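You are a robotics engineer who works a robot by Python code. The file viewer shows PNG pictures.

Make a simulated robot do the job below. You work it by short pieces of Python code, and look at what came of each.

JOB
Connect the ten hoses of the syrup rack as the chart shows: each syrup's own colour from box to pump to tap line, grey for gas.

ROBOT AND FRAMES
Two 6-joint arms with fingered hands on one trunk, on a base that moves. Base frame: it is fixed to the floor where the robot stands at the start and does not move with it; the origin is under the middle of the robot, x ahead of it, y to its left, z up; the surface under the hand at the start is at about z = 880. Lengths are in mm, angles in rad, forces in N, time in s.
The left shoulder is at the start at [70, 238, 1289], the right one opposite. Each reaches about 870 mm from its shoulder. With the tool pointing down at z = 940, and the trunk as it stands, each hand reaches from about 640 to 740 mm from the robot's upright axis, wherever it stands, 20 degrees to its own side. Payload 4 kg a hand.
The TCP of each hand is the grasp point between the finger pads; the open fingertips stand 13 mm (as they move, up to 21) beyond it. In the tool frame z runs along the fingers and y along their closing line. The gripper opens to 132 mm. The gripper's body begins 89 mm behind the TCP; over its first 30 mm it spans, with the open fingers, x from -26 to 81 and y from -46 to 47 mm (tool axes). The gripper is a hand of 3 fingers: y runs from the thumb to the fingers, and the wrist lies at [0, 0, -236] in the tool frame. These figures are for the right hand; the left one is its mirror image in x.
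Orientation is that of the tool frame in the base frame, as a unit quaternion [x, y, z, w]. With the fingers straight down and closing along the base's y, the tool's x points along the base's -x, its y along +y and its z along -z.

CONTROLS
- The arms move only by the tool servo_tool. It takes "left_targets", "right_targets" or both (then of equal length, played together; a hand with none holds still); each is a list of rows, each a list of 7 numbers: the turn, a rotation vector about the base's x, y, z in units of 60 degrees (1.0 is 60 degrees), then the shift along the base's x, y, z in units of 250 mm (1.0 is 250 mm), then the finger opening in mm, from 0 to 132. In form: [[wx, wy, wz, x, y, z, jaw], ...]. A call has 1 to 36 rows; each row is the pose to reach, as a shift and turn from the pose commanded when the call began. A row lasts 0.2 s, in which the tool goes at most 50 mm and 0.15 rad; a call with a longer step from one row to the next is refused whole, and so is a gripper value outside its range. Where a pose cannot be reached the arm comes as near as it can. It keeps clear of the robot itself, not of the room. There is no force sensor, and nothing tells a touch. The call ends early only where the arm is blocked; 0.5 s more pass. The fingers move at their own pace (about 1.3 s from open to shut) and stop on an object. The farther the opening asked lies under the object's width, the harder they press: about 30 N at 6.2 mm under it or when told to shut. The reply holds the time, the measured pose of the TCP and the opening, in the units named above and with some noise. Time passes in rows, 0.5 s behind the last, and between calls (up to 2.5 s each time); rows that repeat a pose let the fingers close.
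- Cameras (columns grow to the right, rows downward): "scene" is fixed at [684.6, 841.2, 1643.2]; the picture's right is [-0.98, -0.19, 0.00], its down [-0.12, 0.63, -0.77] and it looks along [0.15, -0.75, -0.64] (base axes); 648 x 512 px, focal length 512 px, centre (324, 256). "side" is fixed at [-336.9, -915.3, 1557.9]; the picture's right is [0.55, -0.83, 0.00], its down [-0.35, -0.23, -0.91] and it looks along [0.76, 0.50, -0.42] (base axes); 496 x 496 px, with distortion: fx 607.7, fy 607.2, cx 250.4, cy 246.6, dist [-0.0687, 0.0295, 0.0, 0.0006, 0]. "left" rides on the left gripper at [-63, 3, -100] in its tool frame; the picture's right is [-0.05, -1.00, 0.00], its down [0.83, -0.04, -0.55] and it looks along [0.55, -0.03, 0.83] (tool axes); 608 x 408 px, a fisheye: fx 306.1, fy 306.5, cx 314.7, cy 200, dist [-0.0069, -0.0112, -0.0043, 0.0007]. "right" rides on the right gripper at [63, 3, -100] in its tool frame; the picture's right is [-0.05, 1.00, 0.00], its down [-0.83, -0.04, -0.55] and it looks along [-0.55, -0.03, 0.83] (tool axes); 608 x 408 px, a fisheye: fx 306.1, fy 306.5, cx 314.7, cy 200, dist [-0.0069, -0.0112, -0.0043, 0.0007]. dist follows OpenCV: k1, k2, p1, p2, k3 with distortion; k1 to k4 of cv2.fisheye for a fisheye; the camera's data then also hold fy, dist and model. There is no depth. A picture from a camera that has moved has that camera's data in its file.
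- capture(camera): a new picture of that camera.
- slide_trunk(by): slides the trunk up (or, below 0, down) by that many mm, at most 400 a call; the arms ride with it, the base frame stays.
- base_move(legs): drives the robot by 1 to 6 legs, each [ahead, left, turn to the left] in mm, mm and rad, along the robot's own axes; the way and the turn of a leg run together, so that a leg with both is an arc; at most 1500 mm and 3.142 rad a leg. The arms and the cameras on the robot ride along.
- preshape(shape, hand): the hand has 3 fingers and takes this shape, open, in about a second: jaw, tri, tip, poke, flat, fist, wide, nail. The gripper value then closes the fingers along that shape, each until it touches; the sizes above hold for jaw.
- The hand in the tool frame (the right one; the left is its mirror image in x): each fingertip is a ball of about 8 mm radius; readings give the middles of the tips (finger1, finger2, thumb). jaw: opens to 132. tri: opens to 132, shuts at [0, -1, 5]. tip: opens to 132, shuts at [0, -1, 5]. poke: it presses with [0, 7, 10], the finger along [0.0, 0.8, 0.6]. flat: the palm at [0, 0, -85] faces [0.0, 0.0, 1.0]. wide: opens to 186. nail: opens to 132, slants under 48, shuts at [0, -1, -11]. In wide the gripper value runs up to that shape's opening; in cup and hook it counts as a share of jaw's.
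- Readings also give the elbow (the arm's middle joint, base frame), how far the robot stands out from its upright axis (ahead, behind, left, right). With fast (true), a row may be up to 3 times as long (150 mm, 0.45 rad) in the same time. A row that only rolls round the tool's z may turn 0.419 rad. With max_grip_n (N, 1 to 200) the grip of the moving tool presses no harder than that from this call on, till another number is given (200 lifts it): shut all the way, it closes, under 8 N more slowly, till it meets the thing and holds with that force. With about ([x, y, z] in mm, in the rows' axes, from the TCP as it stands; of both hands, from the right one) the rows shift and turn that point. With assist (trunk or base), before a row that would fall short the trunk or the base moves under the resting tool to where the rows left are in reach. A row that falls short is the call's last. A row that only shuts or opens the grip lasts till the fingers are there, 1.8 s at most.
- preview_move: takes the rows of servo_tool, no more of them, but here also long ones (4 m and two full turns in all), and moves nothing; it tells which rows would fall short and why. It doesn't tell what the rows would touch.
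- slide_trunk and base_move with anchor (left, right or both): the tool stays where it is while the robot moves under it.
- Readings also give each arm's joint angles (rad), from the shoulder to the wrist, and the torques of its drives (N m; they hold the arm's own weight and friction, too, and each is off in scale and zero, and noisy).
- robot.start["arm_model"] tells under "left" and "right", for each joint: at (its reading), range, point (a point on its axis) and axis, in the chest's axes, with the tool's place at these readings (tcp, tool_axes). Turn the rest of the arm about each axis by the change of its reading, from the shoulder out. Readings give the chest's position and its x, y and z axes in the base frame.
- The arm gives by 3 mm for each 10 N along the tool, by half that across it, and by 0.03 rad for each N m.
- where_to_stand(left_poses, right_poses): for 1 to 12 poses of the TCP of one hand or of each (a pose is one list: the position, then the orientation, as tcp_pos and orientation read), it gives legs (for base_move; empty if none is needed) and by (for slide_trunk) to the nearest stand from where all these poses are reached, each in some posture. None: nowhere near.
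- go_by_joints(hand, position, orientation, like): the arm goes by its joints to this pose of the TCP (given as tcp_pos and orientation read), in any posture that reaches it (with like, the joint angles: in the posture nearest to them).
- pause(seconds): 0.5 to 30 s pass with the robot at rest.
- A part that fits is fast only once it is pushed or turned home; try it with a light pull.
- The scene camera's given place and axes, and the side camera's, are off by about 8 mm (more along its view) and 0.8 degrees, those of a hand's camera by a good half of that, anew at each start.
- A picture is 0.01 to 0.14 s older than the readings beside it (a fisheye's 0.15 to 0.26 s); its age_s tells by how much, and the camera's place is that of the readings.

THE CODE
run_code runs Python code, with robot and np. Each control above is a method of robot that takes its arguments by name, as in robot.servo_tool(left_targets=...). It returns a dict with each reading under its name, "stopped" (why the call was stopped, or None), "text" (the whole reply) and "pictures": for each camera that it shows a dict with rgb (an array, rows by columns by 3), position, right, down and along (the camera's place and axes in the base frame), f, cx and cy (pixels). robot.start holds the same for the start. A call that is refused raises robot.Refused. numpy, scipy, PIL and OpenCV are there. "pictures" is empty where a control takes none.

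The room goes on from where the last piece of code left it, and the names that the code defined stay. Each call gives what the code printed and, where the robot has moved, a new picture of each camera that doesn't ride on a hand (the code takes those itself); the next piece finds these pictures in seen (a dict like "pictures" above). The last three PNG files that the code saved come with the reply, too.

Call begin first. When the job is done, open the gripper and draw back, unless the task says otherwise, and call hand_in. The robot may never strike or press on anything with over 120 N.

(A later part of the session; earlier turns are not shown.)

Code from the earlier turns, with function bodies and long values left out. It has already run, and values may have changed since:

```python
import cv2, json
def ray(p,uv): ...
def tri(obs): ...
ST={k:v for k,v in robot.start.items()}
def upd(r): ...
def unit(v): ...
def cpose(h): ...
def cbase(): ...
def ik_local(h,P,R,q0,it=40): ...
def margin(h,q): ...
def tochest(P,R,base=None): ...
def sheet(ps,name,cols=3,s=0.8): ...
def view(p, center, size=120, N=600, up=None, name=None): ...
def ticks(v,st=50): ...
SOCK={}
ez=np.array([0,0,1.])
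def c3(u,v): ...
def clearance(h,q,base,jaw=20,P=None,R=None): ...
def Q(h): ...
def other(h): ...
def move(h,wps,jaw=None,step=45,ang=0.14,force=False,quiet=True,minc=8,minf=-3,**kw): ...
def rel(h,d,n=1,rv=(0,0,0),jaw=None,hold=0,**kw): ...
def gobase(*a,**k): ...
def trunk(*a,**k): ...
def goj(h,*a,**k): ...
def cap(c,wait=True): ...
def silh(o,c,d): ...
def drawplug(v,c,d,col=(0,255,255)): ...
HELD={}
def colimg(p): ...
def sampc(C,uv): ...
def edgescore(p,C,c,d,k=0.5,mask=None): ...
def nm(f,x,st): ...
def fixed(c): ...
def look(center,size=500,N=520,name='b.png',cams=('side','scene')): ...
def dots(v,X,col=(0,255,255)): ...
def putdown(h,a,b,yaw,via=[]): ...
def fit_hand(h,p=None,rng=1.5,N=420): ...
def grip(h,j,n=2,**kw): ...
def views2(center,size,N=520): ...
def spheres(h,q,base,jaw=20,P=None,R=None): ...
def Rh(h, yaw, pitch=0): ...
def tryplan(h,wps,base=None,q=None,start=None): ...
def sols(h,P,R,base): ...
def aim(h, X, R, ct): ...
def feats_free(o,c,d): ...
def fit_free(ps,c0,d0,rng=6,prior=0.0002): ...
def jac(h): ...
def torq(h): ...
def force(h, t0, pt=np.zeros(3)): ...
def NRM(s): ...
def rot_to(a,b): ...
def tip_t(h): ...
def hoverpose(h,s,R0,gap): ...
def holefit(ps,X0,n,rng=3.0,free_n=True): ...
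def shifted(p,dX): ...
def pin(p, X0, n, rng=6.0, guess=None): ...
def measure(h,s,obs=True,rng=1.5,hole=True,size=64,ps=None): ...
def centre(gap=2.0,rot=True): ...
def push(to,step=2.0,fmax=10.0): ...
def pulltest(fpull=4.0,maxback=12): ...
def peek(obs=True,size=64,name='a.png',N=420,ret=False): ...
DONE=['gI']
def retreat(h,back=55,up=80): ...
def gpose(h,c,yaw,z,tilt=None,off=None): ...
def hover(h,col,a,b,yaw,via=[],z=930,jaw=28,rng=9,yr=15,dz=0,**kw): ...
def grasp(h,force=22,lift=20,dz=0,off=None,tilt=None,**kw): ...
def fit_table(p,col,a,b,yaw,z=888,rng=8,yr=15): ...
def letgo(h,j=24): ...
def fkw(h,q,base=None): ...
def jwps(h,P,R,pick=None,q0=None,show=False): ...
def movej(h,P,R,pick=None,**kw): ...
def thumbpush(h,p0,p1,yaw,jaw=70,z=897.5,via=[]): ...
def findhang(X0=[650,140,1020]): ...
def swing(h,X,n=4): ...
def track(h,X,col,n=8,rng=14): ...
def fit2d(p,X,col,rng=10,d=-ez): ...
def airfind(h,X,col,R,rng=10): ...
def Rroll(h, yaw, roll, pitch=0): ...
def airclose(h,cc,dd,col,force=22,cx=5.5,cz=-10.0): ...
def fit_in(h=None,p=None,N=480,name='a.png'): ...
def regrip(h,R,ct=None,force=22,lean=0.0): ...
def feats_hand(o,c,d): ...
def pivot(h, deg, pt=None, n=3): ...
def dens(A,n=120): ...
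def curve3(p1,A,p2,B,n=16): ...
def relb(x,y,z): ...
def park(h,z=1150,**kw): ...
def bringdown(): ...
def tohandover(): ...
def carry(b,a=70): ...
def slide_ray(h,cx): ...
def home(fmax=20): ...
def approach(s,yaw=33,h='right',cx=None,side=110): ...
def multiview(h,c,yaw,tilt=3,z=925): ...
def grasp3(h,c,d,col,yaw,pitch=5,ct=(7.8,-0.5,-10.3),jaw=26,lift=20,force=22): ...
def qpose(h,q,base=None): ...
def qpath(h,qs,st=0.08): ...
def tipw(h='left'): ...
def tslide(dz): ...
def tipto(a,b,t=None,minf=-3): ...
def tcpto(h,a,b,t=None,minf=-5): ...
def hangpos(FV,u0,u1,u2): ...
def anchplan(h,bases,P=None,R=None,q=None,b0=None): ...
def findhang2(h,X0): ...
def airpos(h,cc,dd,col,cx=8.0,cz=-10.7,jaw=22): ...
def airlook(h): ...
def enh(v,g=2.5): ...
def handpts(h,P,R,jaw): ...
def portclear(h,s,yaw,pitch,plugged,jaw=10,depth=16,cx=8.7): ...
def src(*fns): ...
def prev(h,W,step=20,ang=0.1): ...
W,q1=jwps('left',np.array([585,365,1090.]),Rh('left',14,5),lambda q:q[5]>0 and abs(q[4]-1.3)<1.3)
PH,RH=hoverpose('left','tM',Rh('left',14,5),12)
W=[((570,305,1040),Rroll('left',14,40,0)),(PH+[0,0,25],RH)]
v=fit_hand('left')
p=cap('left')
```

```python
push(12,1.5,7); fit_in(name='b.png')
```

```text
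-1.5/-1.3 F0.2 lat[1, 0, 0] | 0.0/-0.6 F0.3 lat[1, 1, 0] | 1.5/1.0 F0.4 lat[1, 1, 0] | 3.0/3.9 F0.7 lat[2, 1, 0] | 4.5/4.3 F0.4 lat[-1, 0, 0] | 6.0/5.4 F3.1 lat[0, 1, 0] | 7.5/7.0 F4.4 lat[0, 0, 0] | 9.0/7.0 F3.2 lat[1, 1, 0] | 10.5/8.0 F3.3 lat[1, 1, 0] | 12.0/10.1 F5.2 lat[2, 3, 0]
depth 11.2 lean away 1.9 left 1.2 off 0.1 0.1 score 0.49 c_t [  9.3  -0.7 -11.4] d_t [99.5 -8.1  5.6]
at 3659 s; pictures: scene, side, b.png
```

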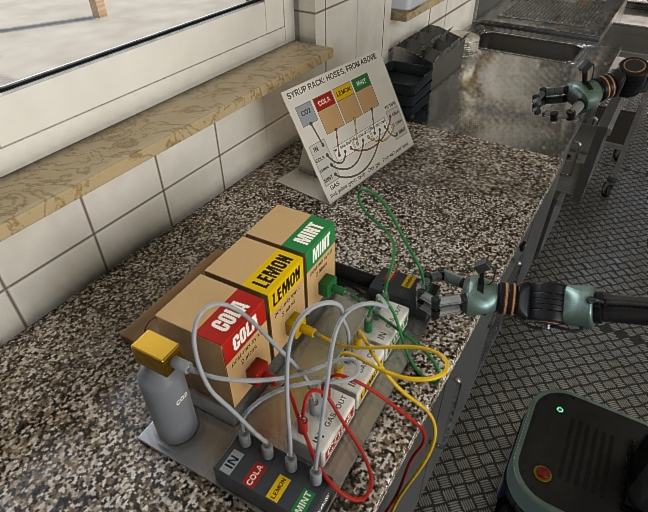

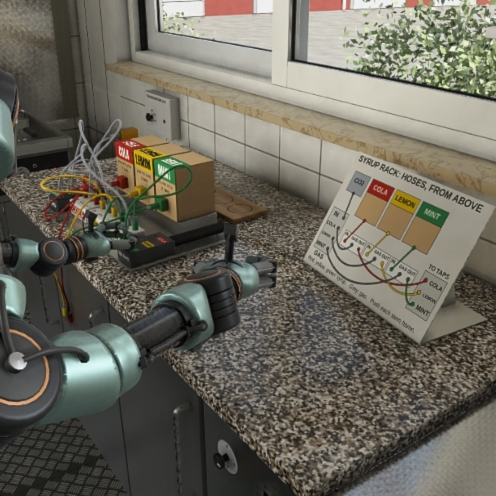

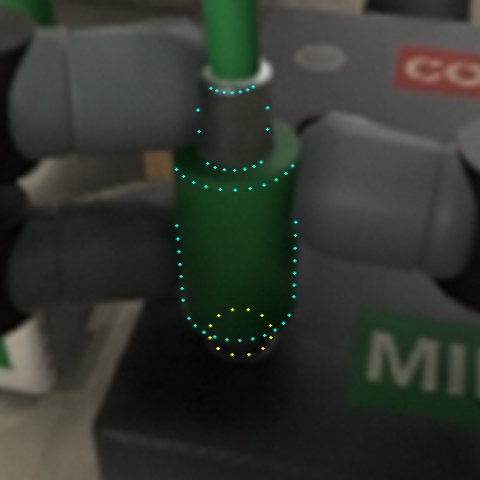

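```python
push(29,1.5,20); v1=fit_in(name=None); pulltest(4,18); v2=fit_in(name=None); sheet([v1,v2],'a.png',2,1)
```

```text
13.5/11.4 F7.4 lat[2, 2, 0] | 15.0/11.1 F7.9 lat[0, 1, 0] | 16.5/12.0 F10.0 lat[1, 0, 0] | 18.0/12.4 F11.6 lat[1, -1, 0] | 19.5/12.8 F12.3 lat[1, -1, 0] | 21.0/15.1 F9.1 lat[-1, 0, 0] | 22.5/17.8 F12.2 lat[2, 0, 0] | 24.0/17.9 F12.1 lat[-1, -1, 0] | 25.5/18.1 F17.3 lat[3, 0, 0] | 27.0/18.3 F16.7 lat[-2, -2, 0] | 28.5/17.9 F21.6 lat[2, -1, 0]
depth 17.0 lean away 3.2 left 0.1 off -0.3 0.3 score 0.51 c_t [  7.4   0.3 -13.1] d_t [99.7 -7.2  2.5]
pull 26.5/17.9 F19.2 | 24.5/17.7 F15.4 | 22.5/17.6 F10.4 | 20.5/17.1 F5.1 | 18.5/17.0 F2.5 | 17.5/16.9 F1.1 | 16.5/16.8 F-0.2 | 15.5/16.8 F-0.1 | 14.5/16.7 F-1.6 | 13.5/16.6 F-3.3 | 12.5/17.2 F-6.9
depth 18.5 lean away 2.4 left -0.6 off -0.1 0.3 score 0.50 c_t [ 10.1  -0.3 -11. ] d_t [99.7 -5.6  5.8]
at 3671 s; pictures: scene, side, a.png
```

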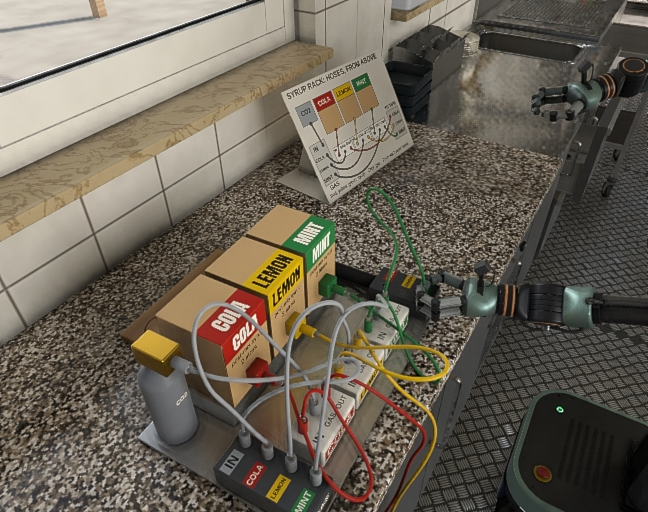

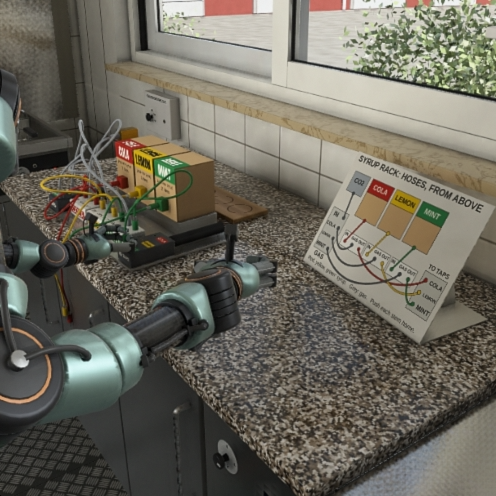

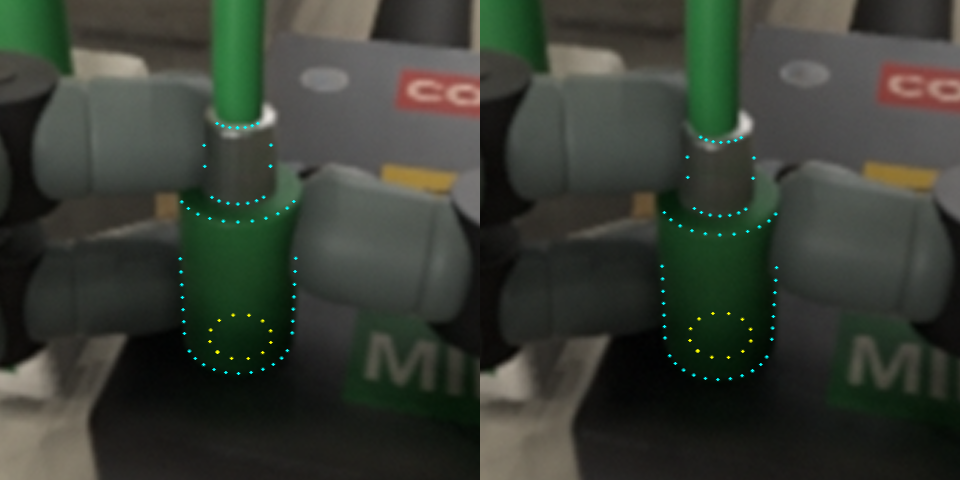

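```python
letgo('left',24)
retreat('left',back=60,up=30)
DONE.append('tM'); HELD.pop('left')
p=cap('left')
sheet([view(p,SOCK['tM']+[20,20,15],160,520,up=ez),view(p,np.array([640,320,1020.]),420,520,up=ez)],'a.png',2,1)
VV=[ticks(v) for v in views2((640,320,1020),420,520)]
sheet(VV,'b.png',2,1)
print(cpose('left')[0],np.round(Q('left'),2).tolist())
```

```text
[503.3 282.7 989.3] [-0.59, 0.05, 0.0, 1.83, 0.92, 0.35, 0.69]
at 3677 s; pictures: scene, side, a.png, b.png
```

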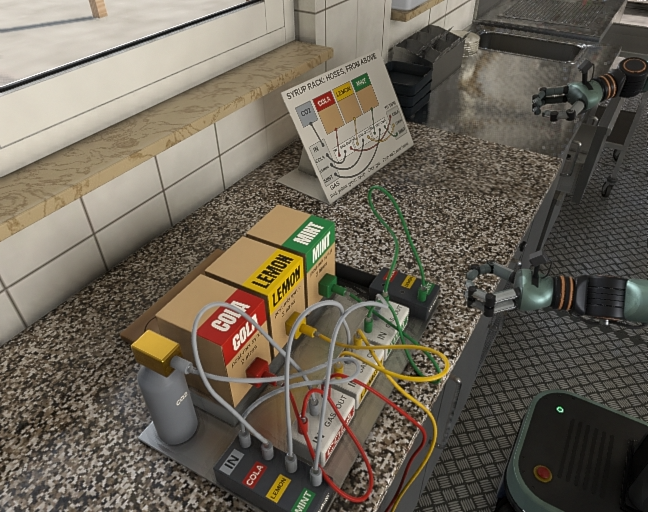

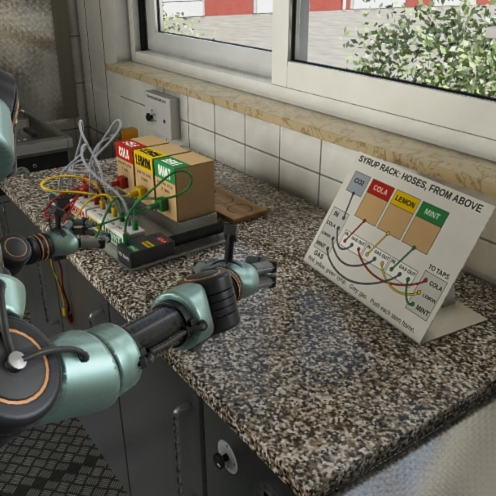

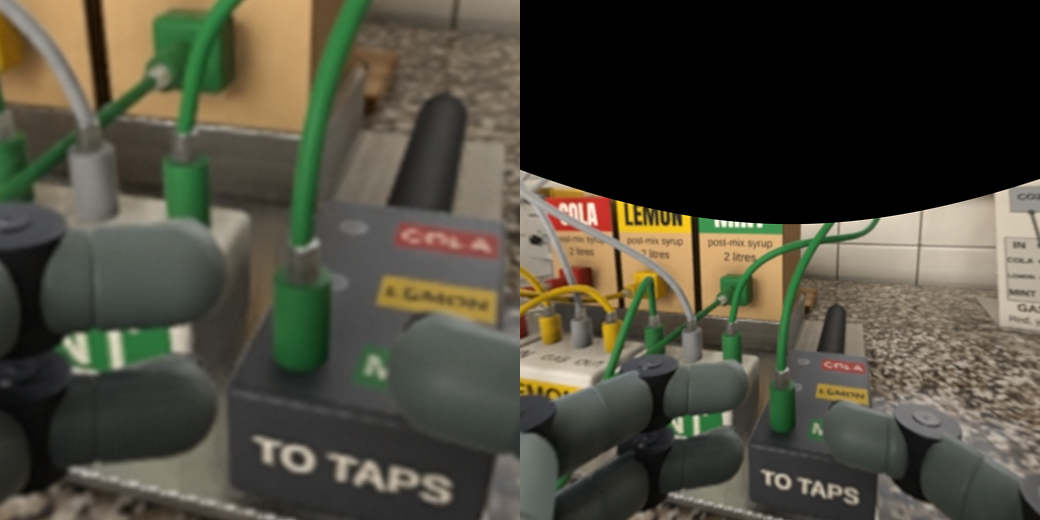

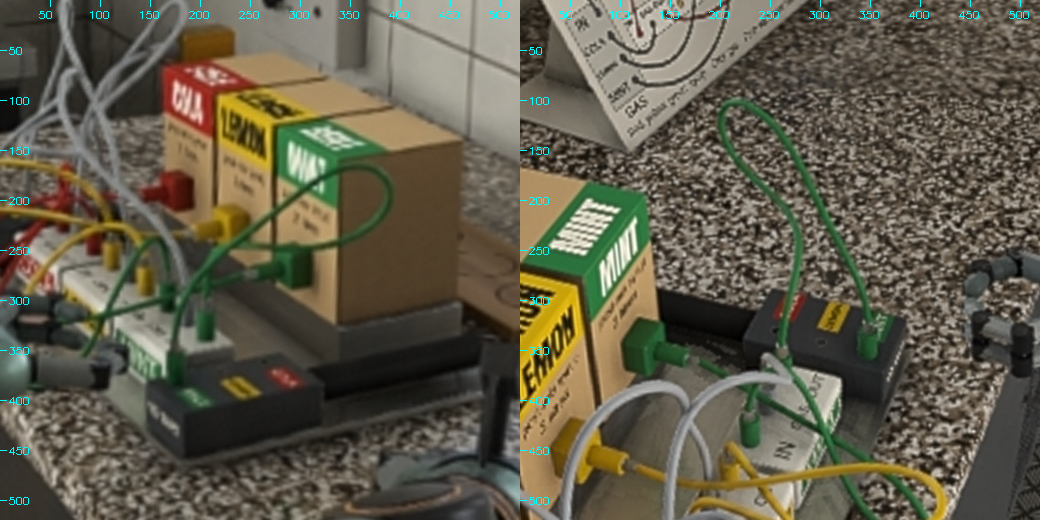

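```python
print({k:np.round(v).tolist() for k,v in SOCK.items()})
X,e=tri([(VV[0],(388,195)),(VV[1],(203,108))]); print('green tip',X,e)
move('left',[((490,300,1090),Rh('left',14,5))],step=25)
W,q1=jwps('left',np.array([500,250,1180.]),Rh('left',-35,25),lambda q:q[5]<0 and abs(q[4]-1.0)<1.5); print(np.round(q1,2).tolist(),np.round(Q('left'),2).tolist())
print([np.round(w[0]).tolist() for w in W]); prev('left',W,step=30,ang=0.12)
```

```text
{'tM': [574.0, 300.0, 928.0], 'tL': [614.0, 301.0, 928.0], 'tC': [654.0, 302.0, 928.0], 'mO': [627.0, 357.0, 934.0], 'mG': [626.0, 393.0, 934.0], 'mI': [625.0, 429.0, 934.0], 'lO': [623.0, 472.0, 934.0], 'lG': [622.0, 508.0, 934.0], 'lI': [621.0, 544.0, 934.0], 'cO': [620.0, 587.0, 934.0], 'cG': [619.0, 623.0, 934.0], 'cI': [618.0, 659.0, 934.0], 'gM': [560.0, 713.0, 928.0], 'gL': [600.0, 714.0, 928.0], 'gC': [640.0, 716.0, 928.0], 'gI': [680.0, 717.0, 928.0], 'bM': [715.0, 396.0, 969.0], 'bL': [712.0, 511.0, 969.0], 'bC': [710.0, 626.0, 968.0], 'CO2': [770.0, 732.0, 1079.0]}
green tip [ 718.1  241.8 1092.8] [array([ 6.8, -6.9]), array([5.4, 7.2])]
Traceback (most recent call last):
  File "code379", line 4, in <module>
    W,q1=jwps('left',np.array([500,250,1180.]),Rh('left',-35,25),lambda q:q[5]<0 and abs(q[4]-1.0)<1.5); print(np.round(q1,2).tolist(),np.round(Q('left'),2).tolist())
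         ~~~~^^^^^^^^^^^^^^^^^^^^^^^^^^^^^^^^^^^^^^^^^^^^^^^^^^^^^^^^^^^^^^^^^^^^^^^^^^^^^^^^^^^^^^^^^^
  File "code84", line 7, in jwps
    if not S: raise Exception('no posture')
              ^^^^^^^^^^^^^^^^^^^^^^^^^^^^^
Exception: no posture
at 3678 s; pictures: scene, side
```

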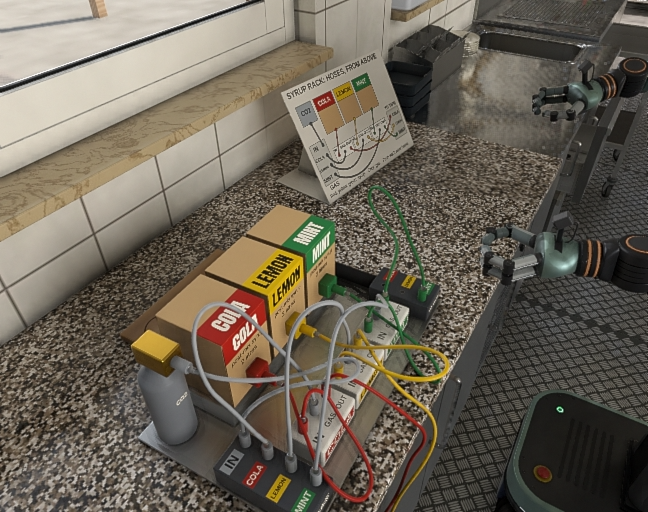

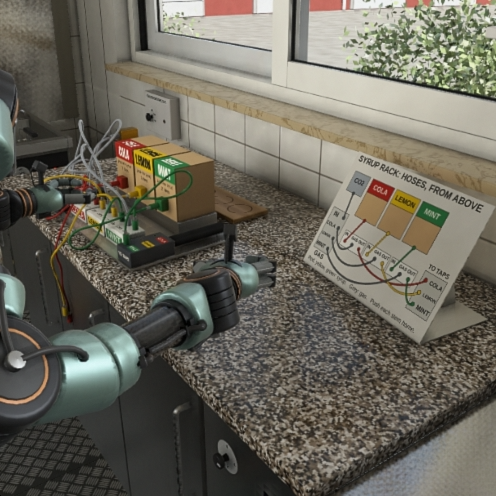

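```python
print(np.round(Q('left'),2).tolist())
tryplan('left',[((560,320,1200),Rh('left',18,12))])
move('left',[((520,310,1180),Rh('left',18,8))],step=25)
print(np.round(Q('left'),2).tolist())
gobase(0,60,0); p1=cap('left')
gobase(0,200,0); p2=cap('left')
sheet([view(p1,np.array([560,500,960.]),380,640,up=ez),view(p2,np.array([560,500,960.]),380,640,up=ez)],'a.png',2,1)
print(cpose('left')[0],cpose('right')[0])
```

```text
[-0.74, 0.22, 0.0, 2.22, 1.7, 0.37, 0.07]
left margin 0.06 jump 0.49 [-0.4, 0.44, 0.0, 2.45, 2.69, 0.91, -0.75] [(199.6, 'loops', 'cam'), (117.8, 'loops', 'finger')]
[-0.6, 0.32, 0.0, 2.48, 2.43, 0.7, -0.63]
base [ 4.2 58.3] 0.003 1425
base [ -1.8 202.4] 0.002 1426
[ 447.5  541.1 1181.4] [ 448.7  -20.5 1111.6]
at 3685 s; pictures: scene, side, a.png
```

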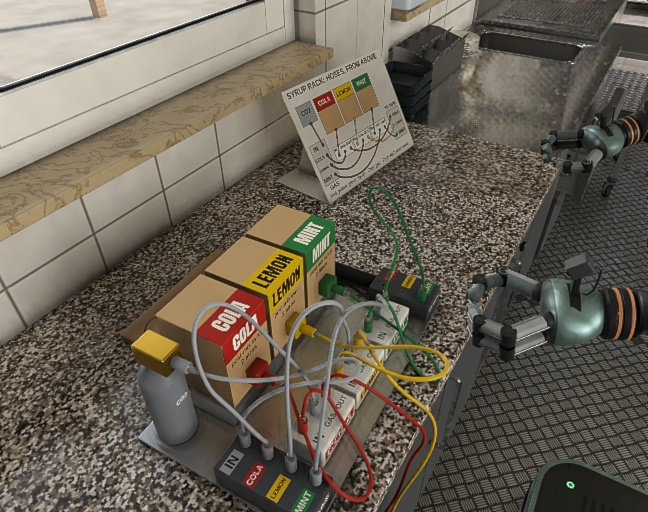

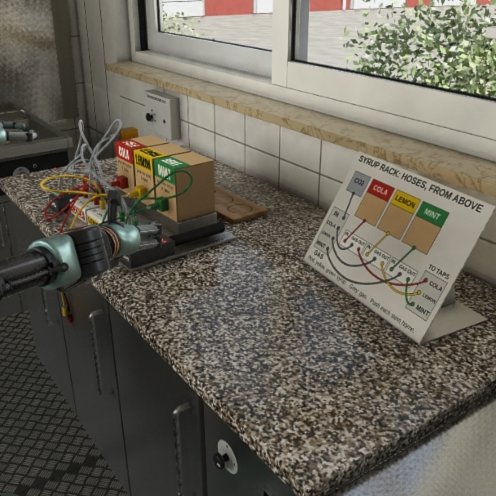

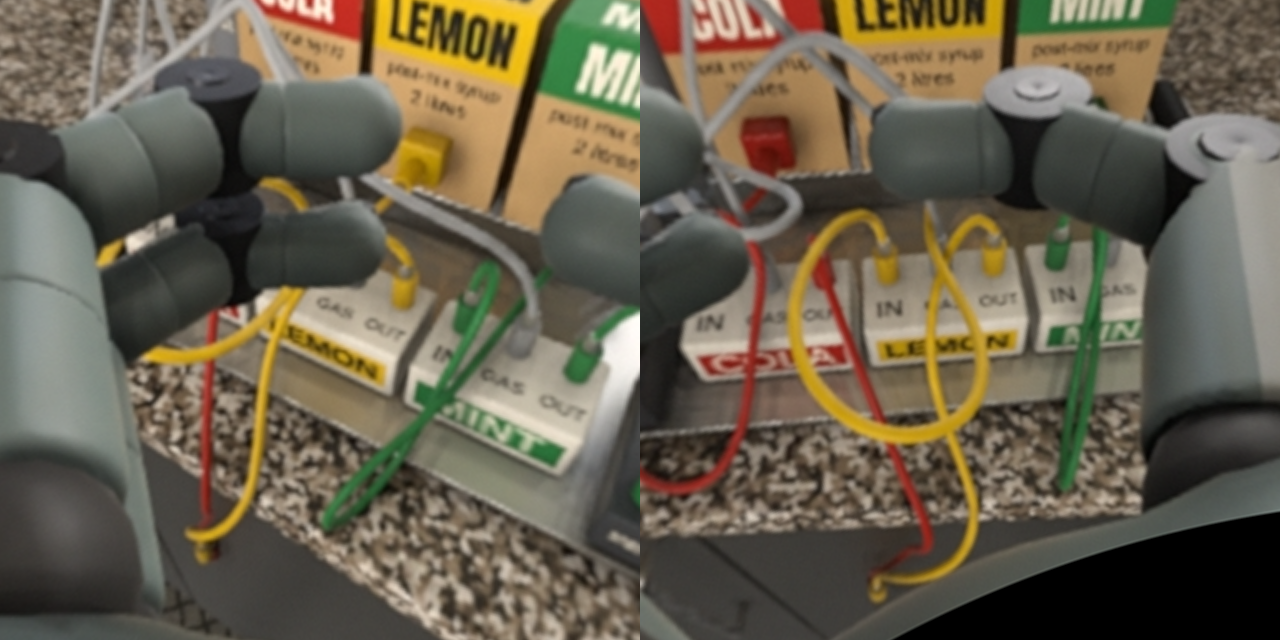

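```python
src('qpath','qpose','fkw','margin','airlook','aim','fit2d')
print([(j['range']) for j in robot.start['arm_model']['left']['joints']] if 'joints' in robot.start['arm_model']['left'] else robot.start['arm_model']['left'])
for q in([-0.4,0.3,0,0.9,2.0,0.5,-0.5],[-0.7,0.35,0,1.4,2.0,0.6,-0.5],[-0.9,0.4,0,1.6,1.6,0.8,0]):
    P,R=fkw('left',np.array(q,float)); print(q,P-cbase()[[0,1,3]],R[:,2])
for s in('tL','tC'):
  for yaw in(105,115,125,135):
    HELD['right']=(np.array([-8,-1,-10.]),unit(np.array([-1,0.05,0.07])),'y')
    portclear('right',s,yaw,6,['mO','mG','tM']+(['tL'] if s=='tC' else []),cx=8)
PH,RH=hoverpose('right','tL',Rh('right',125,6),0)
for bb in([200,40,0,1350],[200,100,0,1350],[200,0,0,1350],[170,0,-0.2,1350],[170,0,0.2,1350]): print(bb); sols('right',PH,RH,bb)
HELD.pop('right')
```

```text
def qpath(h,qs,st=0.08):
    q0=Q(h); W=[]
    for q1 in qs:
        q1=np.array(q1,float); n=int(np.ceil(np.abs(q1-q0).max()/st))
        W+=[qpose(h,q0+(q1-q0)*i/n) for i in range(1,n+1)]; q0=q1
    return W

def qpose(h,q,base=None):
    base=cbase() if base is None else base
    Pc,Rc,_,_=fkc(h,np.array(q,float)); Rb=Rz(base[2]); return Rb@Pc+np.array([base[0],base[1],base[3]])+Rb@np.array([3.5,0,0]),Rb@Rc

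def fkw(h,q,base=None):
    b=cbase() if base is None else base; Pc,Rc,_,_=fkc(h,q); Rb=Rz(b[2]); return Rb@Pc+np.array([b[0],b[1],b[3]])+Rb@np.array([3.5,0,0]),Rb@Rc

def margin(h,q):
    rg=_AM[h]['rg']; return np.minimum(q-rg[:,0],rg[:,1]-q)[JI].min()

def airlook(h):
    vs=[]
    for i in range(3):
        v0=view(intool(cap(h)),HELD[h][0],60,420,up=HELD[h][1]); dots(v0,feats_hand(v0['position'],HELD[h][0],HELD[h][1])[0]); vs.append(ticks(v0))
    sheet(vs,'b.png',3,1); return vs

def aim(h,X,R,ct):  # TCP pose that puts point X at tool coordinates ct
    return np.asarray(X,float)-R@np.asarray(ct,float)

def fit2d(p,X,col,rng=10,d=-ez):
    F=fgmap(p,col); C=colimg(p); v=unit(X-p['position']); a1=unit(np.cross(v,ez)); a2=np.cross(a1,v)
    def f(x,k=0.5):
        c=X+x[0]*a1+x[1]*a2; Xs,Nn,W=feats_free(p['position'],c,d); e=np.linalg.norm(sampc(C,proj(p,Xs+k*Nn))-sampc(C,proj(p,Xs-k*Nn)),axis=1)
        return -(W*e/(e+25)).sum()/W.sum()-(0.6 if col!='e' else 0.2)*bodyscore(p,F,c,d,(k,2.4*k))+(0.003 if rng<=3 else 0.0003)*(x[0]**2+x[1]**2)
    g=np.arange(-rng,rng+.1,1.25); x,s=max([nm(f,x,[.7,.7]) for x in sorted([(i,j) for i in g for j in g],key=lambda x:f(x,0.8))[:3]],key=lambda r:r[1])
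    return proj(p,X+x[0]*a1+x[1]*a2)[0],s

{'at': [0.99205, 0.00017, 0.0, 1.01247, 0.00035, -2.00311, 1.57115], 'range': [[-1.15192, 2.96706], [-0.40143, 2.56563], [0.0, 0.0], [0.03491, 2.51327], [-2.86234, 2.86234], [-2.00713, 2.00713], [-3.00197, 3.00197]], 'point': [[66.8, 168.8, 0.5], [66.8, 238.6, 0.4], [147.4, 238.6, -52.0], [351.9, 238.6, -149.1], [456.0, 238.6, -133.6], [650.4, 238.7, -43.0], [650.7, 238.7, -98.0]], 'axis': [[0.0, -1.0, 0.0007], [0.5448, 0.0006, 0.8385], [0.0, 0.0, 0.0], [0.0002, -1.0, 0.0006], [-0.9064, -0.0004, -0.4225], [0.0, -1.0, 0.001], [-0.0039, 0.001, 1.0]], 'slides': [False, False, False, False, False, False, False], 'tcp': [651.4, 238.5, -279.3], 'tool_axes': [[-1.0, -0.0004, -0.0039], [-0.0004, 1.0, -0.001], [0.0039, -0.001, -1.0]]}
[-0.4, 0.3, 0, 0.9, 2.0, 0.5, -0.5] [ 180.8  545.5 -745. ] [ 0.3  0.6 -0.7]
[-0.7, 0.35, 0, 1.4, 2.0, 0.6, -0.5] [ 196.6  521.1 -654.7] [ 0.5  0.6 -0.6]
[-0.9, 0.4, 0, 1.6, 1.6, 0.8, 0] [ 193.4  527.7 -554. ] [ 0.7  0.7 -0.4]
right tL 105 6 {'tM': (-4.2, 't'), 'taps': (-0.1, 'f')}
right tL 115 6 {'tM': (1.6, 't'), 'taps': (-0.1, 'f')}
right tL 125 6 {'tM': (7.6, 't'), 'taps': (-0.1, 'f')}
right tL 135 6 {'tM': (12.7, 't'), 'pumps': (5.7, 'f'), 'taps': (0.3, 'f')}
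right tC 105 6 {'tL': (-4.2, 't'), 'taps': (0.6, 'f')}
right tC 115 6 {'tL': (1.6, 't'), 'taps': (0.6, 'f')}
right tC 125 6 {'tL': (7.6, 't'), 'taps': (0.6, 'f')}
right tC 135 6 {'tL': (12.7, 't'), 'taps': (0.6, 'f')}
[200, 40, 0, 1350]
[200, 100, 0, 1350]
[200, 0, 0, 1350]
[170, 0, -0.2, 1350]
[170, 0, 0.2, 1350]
at 3685 s; pictures: none, as the robot has not moved
```

```python
HELD['right']=(np.array([-8,-1,-10.]),unit(np.array([-1,0.05,0.07])),'y')
TG=[hoverpose('right',s,Rh('right',y,6),g) for s,y,g in(('tL',122,-16),('tC',122,-16))]
HELD.pop('right')
res=[]
for t in(0,0.3,0.6,0.9,1.2,1.57):
    a=455-(240*abs(np.cos(t))+220*abs(np.sin(t)))
    for b in(-350,-280,-210,-140,-70,0,70):
        for z in(1200,1280):
            bb=np.array([a,b,t,z]); ms=[]; q=None
            for P,R in TG:
                q2,ok=ik_local('right',*tochest(P,R,bb),np.array([0.3,0.1,0,1.3,1.6,-1.3,0.]) if q is None else q)
                if not ok: ms=None; break
                q=q2; ms.append((margin('right',q),clearance('right',q,bb,12,P,R)[0]))
            if ms and min(m[0] for m in ms)>0.2: print(np.round(bb,2).tolist(),round(min(m[0] for m in ms),2),np.round(q,2).tolist(),min(m[1] for m in ms))
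```

```text
[132.7, -70.0, 0.6, 1200.0] 0.31 [0.78, -0.04, 0.0, 0.79, 1.47, -1.5, 0.06] (1.3, 'counter', 'upper')
[132.7, 0.0, 0.6, 1200.0] 0.43 [0.61, 0.07, 0.0, 1.09, 1.56, -1.57, 0.18] (-29.2, 'counter', 'upper')
[132.7, 0.0, 0.6, 1280.0] 0.42 [0.64, 0.06, 0.0, 0.77, 1.55, -1.57, -0.1] (24.1, 'counter', 'fore')
[132.7, 70.0, 0.6, 1200.0] 0.4 [0.47, 0.21, 0.0, 1.28, 1.7, -1.61, 0.24] (-44.2, 'counter', 'upper')
[132.7, 70.0, 0.6, 1280.0] 0.38 [0.48, 0.18, 0.0, 1.02, 1.66, -1.62, -0.02] (24.2, 'counter', 'fore')
[133.48, -210.0, 0.9, 1200.0] 0.46 [0.93, 0.11, 0.0, 0.51, 1.6, -1.32, -0.06] (24.2, 'counter', 'fore')
[133.48, -140.0, 0.9, 1200.0] 0.57 [0.64, 0.21, 0.0, 1.0, 1.65, -1.36, 0.15] (-16.5, 'counter', 'upper')
[133.48, -140.0, 0.9, 1280.0] 0.55 [0.71, 0.18, 0.0, 0.63, 1.68, -1.38, -0.15] (24.2, 'counter', 'fore')
[133.48, -70.0, 0.9, 1200.0] 0.65 [0.45, 0.35, 0.0, 1.26, 1.78, -1.35, 0.23] (-35.1, 'counter', 'upper')
[133.48, -70.0, 0.9, 1280.0] 0.62 [0.47, 0.3, 0.0, 1.0, 1.78, -1.39, -0.02] (24.1, 'counter', 'fore')
[133.48, 0.0, 0.9, 1200.0] 0.69 [0.27, 0.53, 0.0, 1.44, 1.97, -1.31, 0.23] (-30.2, 'counter', 'upper')
[133.48, 0.0, 0.9, 1280.0] 0.62 [0.28, 0.44, 0.0, 1.21, 1.93, -1.38, 0.01] (24.2, 'counter', 'fore')
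[133.48, 70.0, 0.9, 1200.0] 0.64 [0.07, 0.75, 0.0, 1.56, 2.22, -1.24, 0.14] (7.6, 'counter', 'upper')
[133.48, 70.0, 0.9, 1280.0] 0.65 [0.09, 0.6, 0.0, 1.34, 2.12, -1.36, -0.03] (24.1, 'counter', 'fore')
[162.99, -280.0, 1.2, 1200.0] 0.72 [0.67, 0.36, 0.0, 0.89, 1.76, -1.16, 0.11] (1.0, 'counter', 'upper')
[162.99, -280.0, 1.2, 1280.0] 0.37 [0.81, 0.31, 0.0, 0.4, 1.84, -1.23, -0.27] (24.2, 'counter', 'fore')
[162.99, -210.0, 1.2, 1200.0] 0.86 [0.42, 0.5, 0.0, 1.23, 1.89, -1.11, 0.22] (-20.6, 'counter', 'upper')
[162.99, -210.0, 1.2, 1280.0] 0.79 [0.45, 0.42, 0.0, 0.96, 1.93, -1.17, -0.05] (24.2, 'counter', 'fore')
[162.99, -140.0, 1.2, 1200.0] 0.76 [0.17, 0.68, 0.0, 1.46, 2.11, -1.01, 0.2] (-10.1, 'counter', 'upper')
[162.99, -140.0, 1.2, 1280.0] 0.77 [0.2, 0.56, 0.0, 1.23, 2.09, -1.11, -0.02] (24.2, 'counter', 'fore')
[162.99, -70.0, 1.2, 1200.0] 0.38 [-0.12, 0.94, 0.0, 1.63, 2.48, -0.88, 0.0] (24.2, 'counter', 'fore')
[162.99, -70.0, 1.2, 1280.0] 0.53 [-0.05, 0.73, 0.0, 1.41, 2.33, -1.04, -0.1] (24.2, 'counter', 'fore')
[234.81, -350.0, 1.57, 1200.0] 0.69 [0.25, 0.75, 0.0, 1.26, 2.17, -0.78, 0.15] (7.9, 'counter', 'upper')
[234.81, -350.0, 1.57, 1280.0] 0.65 [0.31, 0.63, 0.0, 0.99, 2.22, -0.89, -0.11] (24.1, 'counter', 'fore')
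[234.81, -280.0, 1.57, 1200.0] 0.25 [-0.1, 0.98, 0.0, 1.53, 2.61, -0.6, -0.06] (24.1, 'counter', 'fore')
[234.81, -280.0, 1.57, 1280.0] 0.38 [-0.01, 0.77, 0.0, 1.3, 2.48, -0.76, -0.17] (24.1, 'counter', 'fore')
at 3685 s; pictures: none, as the robot has not moved
```

```python
print(ST['trunk travel left (down, up)'])
gobase(-130,330,0)
QL=[-0.6,0.25,0,1.35,1.3,0.5,0.3]
W=qpath('left',[[-0.7,0.32,0,2.0,2.0,0.6,-0.3],QL]); print([np.round(w[0]).tolist() for w in W[::4]],W[-1][0]-cbase()[[0,1,3]])
tryplan('left',W); prev('left',W,45,0.14)
for yaw in(0,10):
  R=Rh('right',yaw,6); P=aim('right',np.array([480,570,612.]),R,[-8,-1,-10])
  for bb in([-60,790,0,1130],[-100,790,0,1130],[-60,850,0,1130],[-60,900,-0.4,1130]): print(yaw,bb); sols('right',P,R,bb)
print(np.round(Q('right'),2).tolist())
```

```text
[-871.0, 69.0]
base [-133.6  329.5] -0.005 1425
[[315.0, 679.0, 1147.0], [273.0, 729.0, 1011.0], [234.0, 763.0, 918.0], [191.0, 778.0, 836.0]] [ 297.3  450.1 -629.4]
left margin 0.12 jump 0.08 [-0.6, 0.25, 0.0, 1.35, 1.3, 0.5, 0.3] [(291.2, 'counter', 'cam'), (215.7, 'counter', 'finger')]
15 every row is in reach
left fingertips at the last pose, as now bent (base frame): [[418.0, 687.0, 819.0], [407.0, 697.0, 801.0], [409.0, 656.0, 791.0]]
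0 [-60, 790, 0, 1130]
right [-0.17, -0.04, 0.0, 1.28, -0.01, 0.35, 1.54] 0.36 [(48.8, 'counter', 'cam'), (-9.5, 'counter', 'finger')]
0 [-100, 790, 0, 1130]
right [-0.05, -0.03, 0.0, 1.16, 0.01, 0.35, 1.53] 0.37 [(48.8, 'counter', 'cam'), (-9.5, 'counter', 'finger')]
0 [-60, 850, 0, 1130]
right [-0.17, 0.1, 0.0, 1.27, 0.02, 0.36, 1.66] 0.5 [(48.8, 'counter', 'cam'), (-9.5, 'counter', 'finger')]
0 [-60, 900, -0.4, 1130]
right [0.19, -0.1, 0.0, 0.87, 2.31, -0.51, -0.96] 0.3 [(48.8, 'counter', 'cam'), (-9.5, 'counter', 'finger')]
right [0.19, -0.1, 0.0, 0.87, -0.83, 0.51, 2.18] 0.3 [(48.8, 'counter', 'cam'), (-9.5, 'counter', 'finger')]
10 [-60, 790, 0, 1130]
right [-0.16, 0.05, 0.0, 1.27, 2.69, -0.4, -1.11] 0.17 [(46.8, 'counter', 'cam'), (-10.0, 'counter', 'finger')]
right [-0.16, 0.05, 0.0, 1.27, -0.45, 0.4, 2.03] 0.45 [(46.8, 'counter', 'cam'), (-10.0, 'counter', 'finger')]
10 [-100, 790, 0, 1130]
right [-0.04, 0.05, 0.0, 1.15, 2.67, -0.4, -1.1] 0.19 [(46.8, 'counter', 'cam'), (-10.0, 'counter', 'finger')]
right [-0.04, 0.05, 0.0, 1.15, -0.47, 0.4, 2.04] 0.45 [(46.8, 'counter', 'cam'), (-10.0, 'counter', 'finger')]
10 [-60, 850, 0, 1130]
right [-0.15, 0.18, 0.0, 1.23, 2.75, -0.44, -1.04] 0.11 [(46.8, 'counter', 'cam'), (-10.0, 'counter', 'finger')]
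right [-0.15, 0.18, 0.0, 1.23, -0.39, 0.44, 2.1] 0.59 [(46.8, 'counter', 'cam'), (-10.0, 'counter', 'finger')]
10 [-60, 900, -0.4, 1130]
right [0.25, -0.04, 0.0, 0.78, 2.11, -0.66, -0.76] 0.36 [(46.8, 'counter', 'cam'), (-10.0, 'counter', 'finger')]
right [0.25, -0.04, 0.0, 0.78, -1.03, 0.66, 2.38] 0.36 [(46.8, 'counter', 'cam'), (-10.0, 'counter', 'finger')]
[-0.52, 0.92, 0.0, 2.12, 2.0, -0.35, 0.27]
at 3688 s; pictures: scene, side
```

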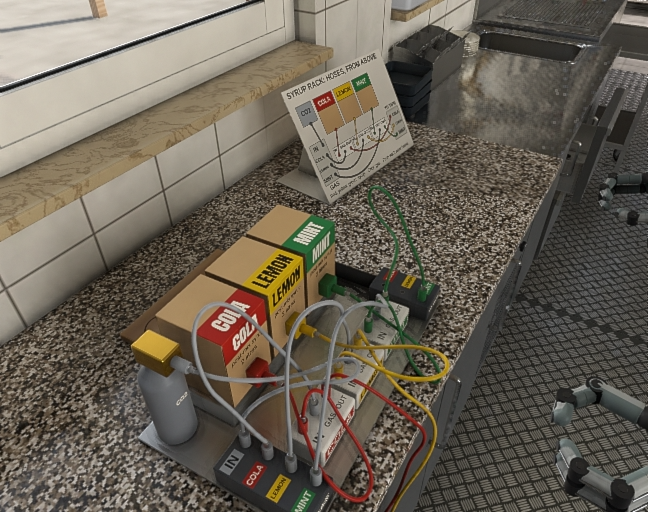

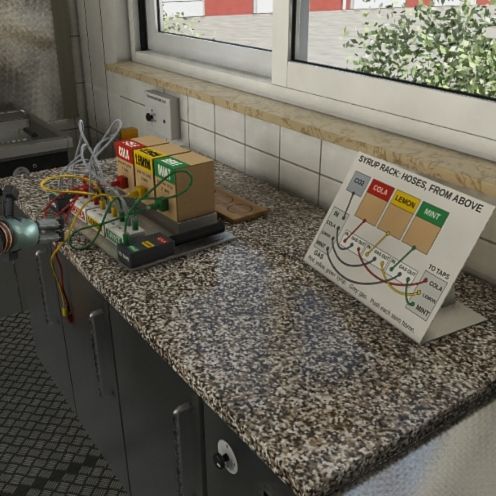

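```python
QL=[-0.8,0.25,0,1.35,1.3,0.5,0.3]
W=qpath('left',[[-0.7,0.32,0,2.0,2.0,0.6,-0.3],QL]); print(W[-1][0]-cbase()[[0,1,3]])
move('left',W)
print(np.round(Q('left'),2).tolist(),ST['stands out'],ST['left_elbow'])
for yaw in(0,8):
  R=Rh('right',yaw,6); P=aim('right',np.array([480,570,612.]),R,[-8,-1,-10])
  for bb in([-60,900,-0.4,1000],[-60,900,-0.4,1060],[-30,900,-0.4,1060],[-30,960,-0.4,1060],[-30,860,-0.2,1060]): print(yaw,bb); sols('right',P,R,bb)
```

```text
[ 167.7  450.7 -661.5]
[-0.8, 0.25, 0.0, 1.34, 1.27, 0.5, 0.33] [481.0, 243.0, 496.0, 572.0] [-27.0, 700.7, 1189.6]
0 [-60, 900, -0.4, 1000]
right [0.01, -0.15, 0.0, 1.52, 1.23, -0.4, 0.16] 0.25 [(48.8, 'counter', 'cam'), (-9.5, 'counter', 'finger')]
right [0.01, -0.15, 0.0, 1.52, -1.91, 0.4, -2.98] 0.02 [(48.8, 'counter', 'cam'), (-9.5, 'counter', 'finger')]
0 [-60, 900, -0.4, 1060]
right [0.06, -0.13, 0.0, 1.27, 1.75, -0.38, -0.37] 0.28 [(48.8, 'counter', 'cam'), (-9.5, 'counter', 'finger')]
right [0.06, -0.13, 0.0, 1.27, -1.39, 0.38, 2.77] 0.23 [(48.8, 'counter', 'cam'), (-9.5, 'counter', 'finger')]
0 [-30, 900, -0.4, 1060]
right [-0.03, -0.11, 0.0, 1.38, 1.73, -0.39, -0.33] 0.3 [(48.8, 'counter', 'cam'), (-9.5, 'counter', 'finger')]
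right [-0.03, -0.11, 0.0, 1.38, -1.42, 0.39, 2.82] 0.19 [(48.8, 'counter', 'cam'), (-9.5, 'counter', 'finger')]
0 [-30, 960, -0.4, 1060]
right [0.04, 0.03, 0.0, 1.31, 1.84, -0.42, -0.31] 0.43 [(48.8, 'counter', 'cam'), (-9.5, 'counter', 'finger')]
right [0.04, 0.03, 0.0, 1.31, -1.3, 0.42, 2.83] 0.17 [(48.8, 'counter', 'cam'), (-9.5, 'counter', 'finger')]
0 [-30, 860, -0.2, 1060]
right [-0.2, -0.02, 0.0, 1.55, 2.05, -0.23, -0.53] 0.38 [(48.8, 'counter', 'cam'), (-9.5, 'counter', 'finger')]
right [-0.2, -0.02, 0.0, 1.55, -1.09, 0.23, 2.61] 0.38 [(48.8, 'counter', 'cam'), (-9.5, 'counter', 'finger')]
8 [-60, 900, -0.4, 1000]
right [0.06, -0.07, 0.0, 1.48, 1.35, -0.54, 0.11] 0.33 [(47.4, 'counter', 'cam'), (-10.0, 'counter', 'finger')]
8 [-60, 900, -0.4, 1060]
right [0.1, -0.06, 0.0, 1.23, 1.71, -0.53, -0.29] 0.34 [(47.4, 'counter', 'cam'), (-10.0, 'counter', 'finger')]
right [0.1, -0.06, 0.0, 1.23, -1.43, 0.53, 2.85] 0.15 [(47.4, 'counter', 'cam'), (-10.0, 'counter', 'finger')]
8 [-30, 900, -0.4, 1060]
right [0.01, -0.04, 0.0, 1.34, 1.7, -0.54, -0.25] 0.36 [(47.4, 'counter', 'cam'), (-10.0, 'counter', 'finger')]
right [0.01, -0.04, 0.0, 1.34, -1.44, 0.54, 2.89] 0.11 [(47.4, 'counter', 'cam'), (-10.0, 'counter', 'finger')]
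8 [-30, 960, -0.4, 1060]
right [0.09, 0.09, 0.0, 1.24, 1.83, -0.58, -0.27] 0.49 [(47.4, 'counter', 'cam'), (-10.0, 'counter', 'finger')]
right [0.09, 0.09, 0.0, 1.24, -1.31, 0.58, 2.87] 0.13 [(47.4, 'counter', 'cam'), (-10.0, 'counter', 'finger')]
8 [-30, 860, -0.2, 1060]
right [-0.18, 0.06, 0.0, 1.53, 1.92, -0.36, -0.34] 0.46 [(47.4, 'counter', 'cam'), (-10.0, 'counter', 'finger')]
right [-0.18, 0.06, 0.0, 1.53, -1.22, 0.36, 2.8] 0.2 [(47.4, 'counter', 'cam'), (-10.0, 'counter', 'finger')]
at 3691 s; pictures: scene, side
```

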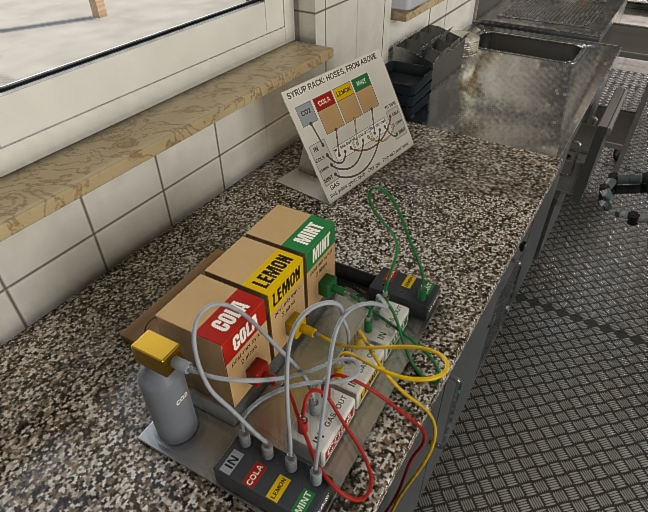

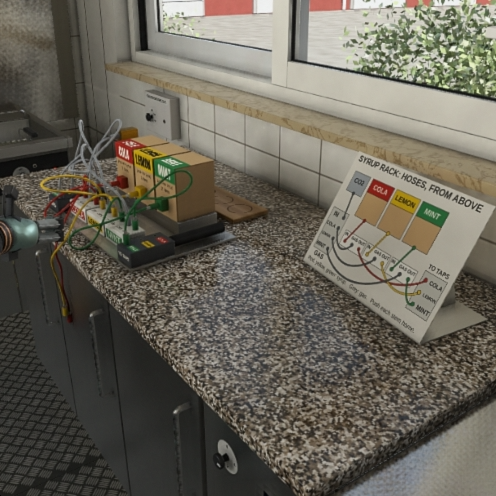

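```python
BL0=np.array([-60,900,-0.4,1040.]); R8=Rh('right',5,6); XH=np.array([480,570,612.])
P=aim('right',XH,R8,[-8,-1,120]); q,ok=ik_local('right',*tochest(P,R8,BL0),np.array([0,-0.05,0,1.5,1.5,-0.5,0])); print(ok,np.round(q,2).tolist())
W=qpath('right',[q]); tryplan('right',W); prev('right',W,45,0.14)
move('right',W,jaw=30)
gobase(-150,900,-0.4)
print(cpose('right')[0],cpose('left')[0])
tslide(1040-cbase()[3])
gobase(-60,900,-0.4)
print(cbase(),cpose('right')[0],cpose('left')[0])
p=cap('right'); 
sheet([ticks(view(p,XH,110,520,up=ez)),view(p,XH+[0,0,40],420,520,up=ez)],'a.png',2,1)
sheet([ticks(v) for v in views2(XH+[0,0,60],360,520)],'b.png',2,1)
```

```text
True [-0.3, 0.08, 0.0, 1.74, 1.66, -0.47, -0.07]
right margin 0.43 jump 0.08 [-0.3, 0.08, 0.0, 1.74, 1.66, -0.47, -0.07] [(221.3, 'counter', 'hand'), (137.4, 'counter', 'finger')]
11 every row is in reach
right fingertips at the last pose, as now bent (base frame): [[417.0, 15.0, 1030.0], [415.0, 15.0, 1006.0], [410.0, 52.0, 1018.0]]
base [-150.3  911.4] -0.387 1426
[ 273.9  574.2 1018.8] [ 174.6 1266.9  762.9]
base [-60.3 898.5] -0.4 1039
[ -60.1  898.5   -0.4 1039.3] [360.6 558.5 631.4] [ 267.9 1249.3  376.3]
at 3706 s; pictures: scene, side, a.png, b.png
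```

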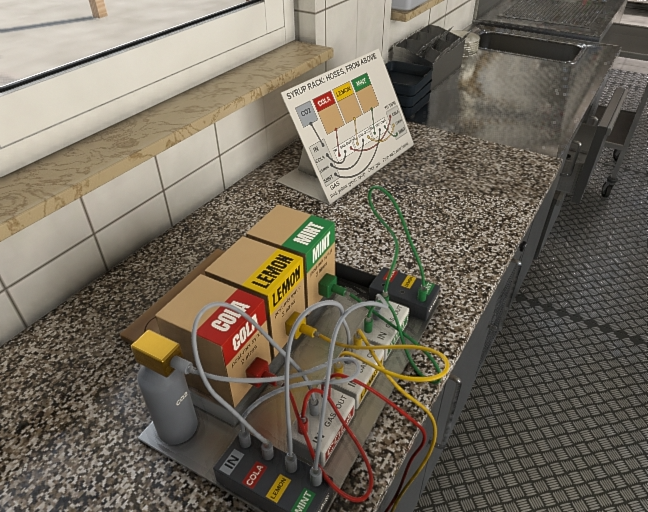

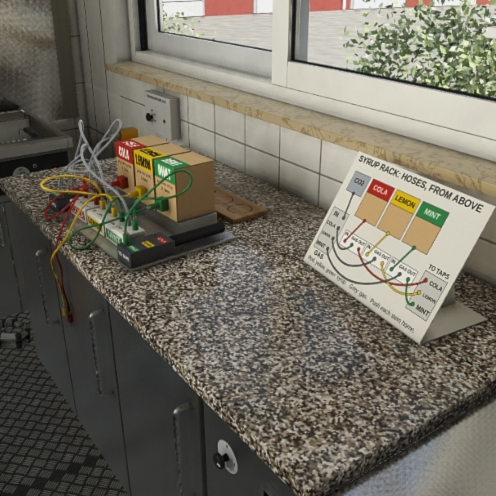

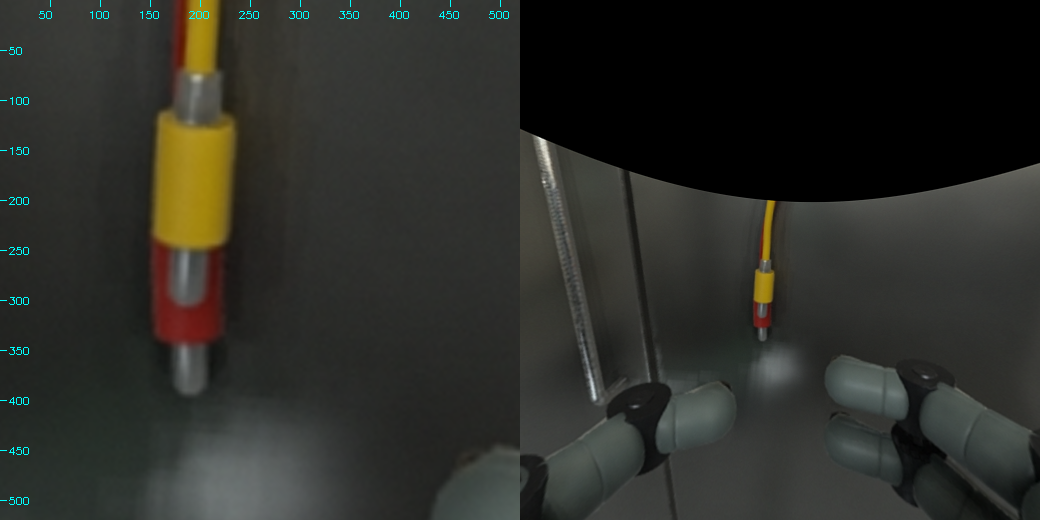

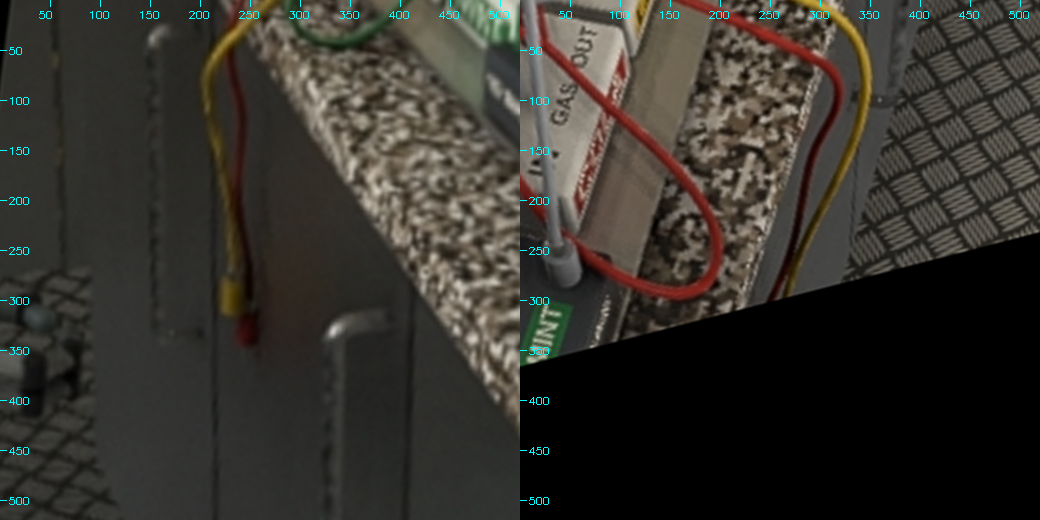

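```python
v0=view(p,XH,110,520,up=ez); X0=p['position']+ray(v0,(196,182))*((XH-p['position'])@ray(v0,(196,182))); print(X0)
OB=[p]
for ctt in([(-5,45,55),(-5,-45,55),(-30,0,50)]):
    move('right',[(aim('right',X0,R8,ctt),R8)],step=20); OB.append(cap('right'))
VS=[ticks(view(q,X0+[5,0,-10],100,400,up=ez)) for q in OB]; sheet(VS,'a.png',4,1)
sheet([view(q,X0,360,400,up=ez) for q in OB],'b.png',4,1)
```

```text
[483.5 583.9 627.7]
Traceback (most recent call last):
  File "code386", line 4, in <module>
    move('right',[(aim('right',X0,R8,ctt),R8)],step=20); OB.append(cap('right'))
    ~~~~^^^^^^^^^^^^^^^^^^^^^^^^^^^^^^^^^^^^^^^^^^^^^^^
  File "code28", line 34, in move
    if 'every row is in reach' not in r: raise Exception(r['text'][:420])
                                         ^^^^^^^^^^^^^^^^^^^^^^^^^^^^^^^^
Exception: right hand would fall short: row 5 (row 5: the arm would meet the robot's body; short by 9.0 mm and 0.0 rad; the last pose is in reach with the trunk moved by 50.0 mm; with assist the robot looks for a place from which the rows are in reach)
right fingertips at the last pose, as now bent (base frame): [[598.0, 420.0, 652.0], [597.0, 420.0, 628.0], [608.0, 466.0, 640.0]]
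at 3706 s; pictures: scene, side
```

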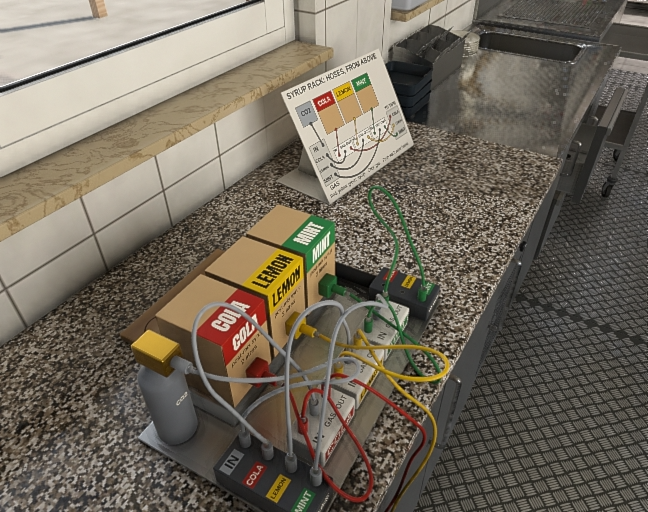

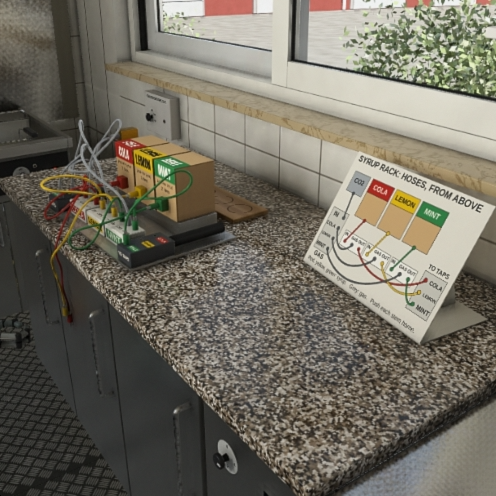

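```python
OB=[p]
for ctt in([(-5,20,55),(-5,-45,55),(-5,-85,60)]):
    move('right',[(aim('right',X0,R8,ctt),R8)],step=20); OB.append(cap('right')); print(cpose('right')[0])
VS=[ticks(view(q,X0+[5,0,-10],100,400,up=ez)) for q in OB]; sheet(VS,'a.png',4,1)
sheet([view(q,X0,360,400,up=ez) for q in OB],'b.png',4,1)
```

```text
[427.6 597.7 640.3]
[434.6 532.1 637.7]
[431.6 495.5 640.6]
at 3713 s; pictures: scene, side, a.png, b.png
```

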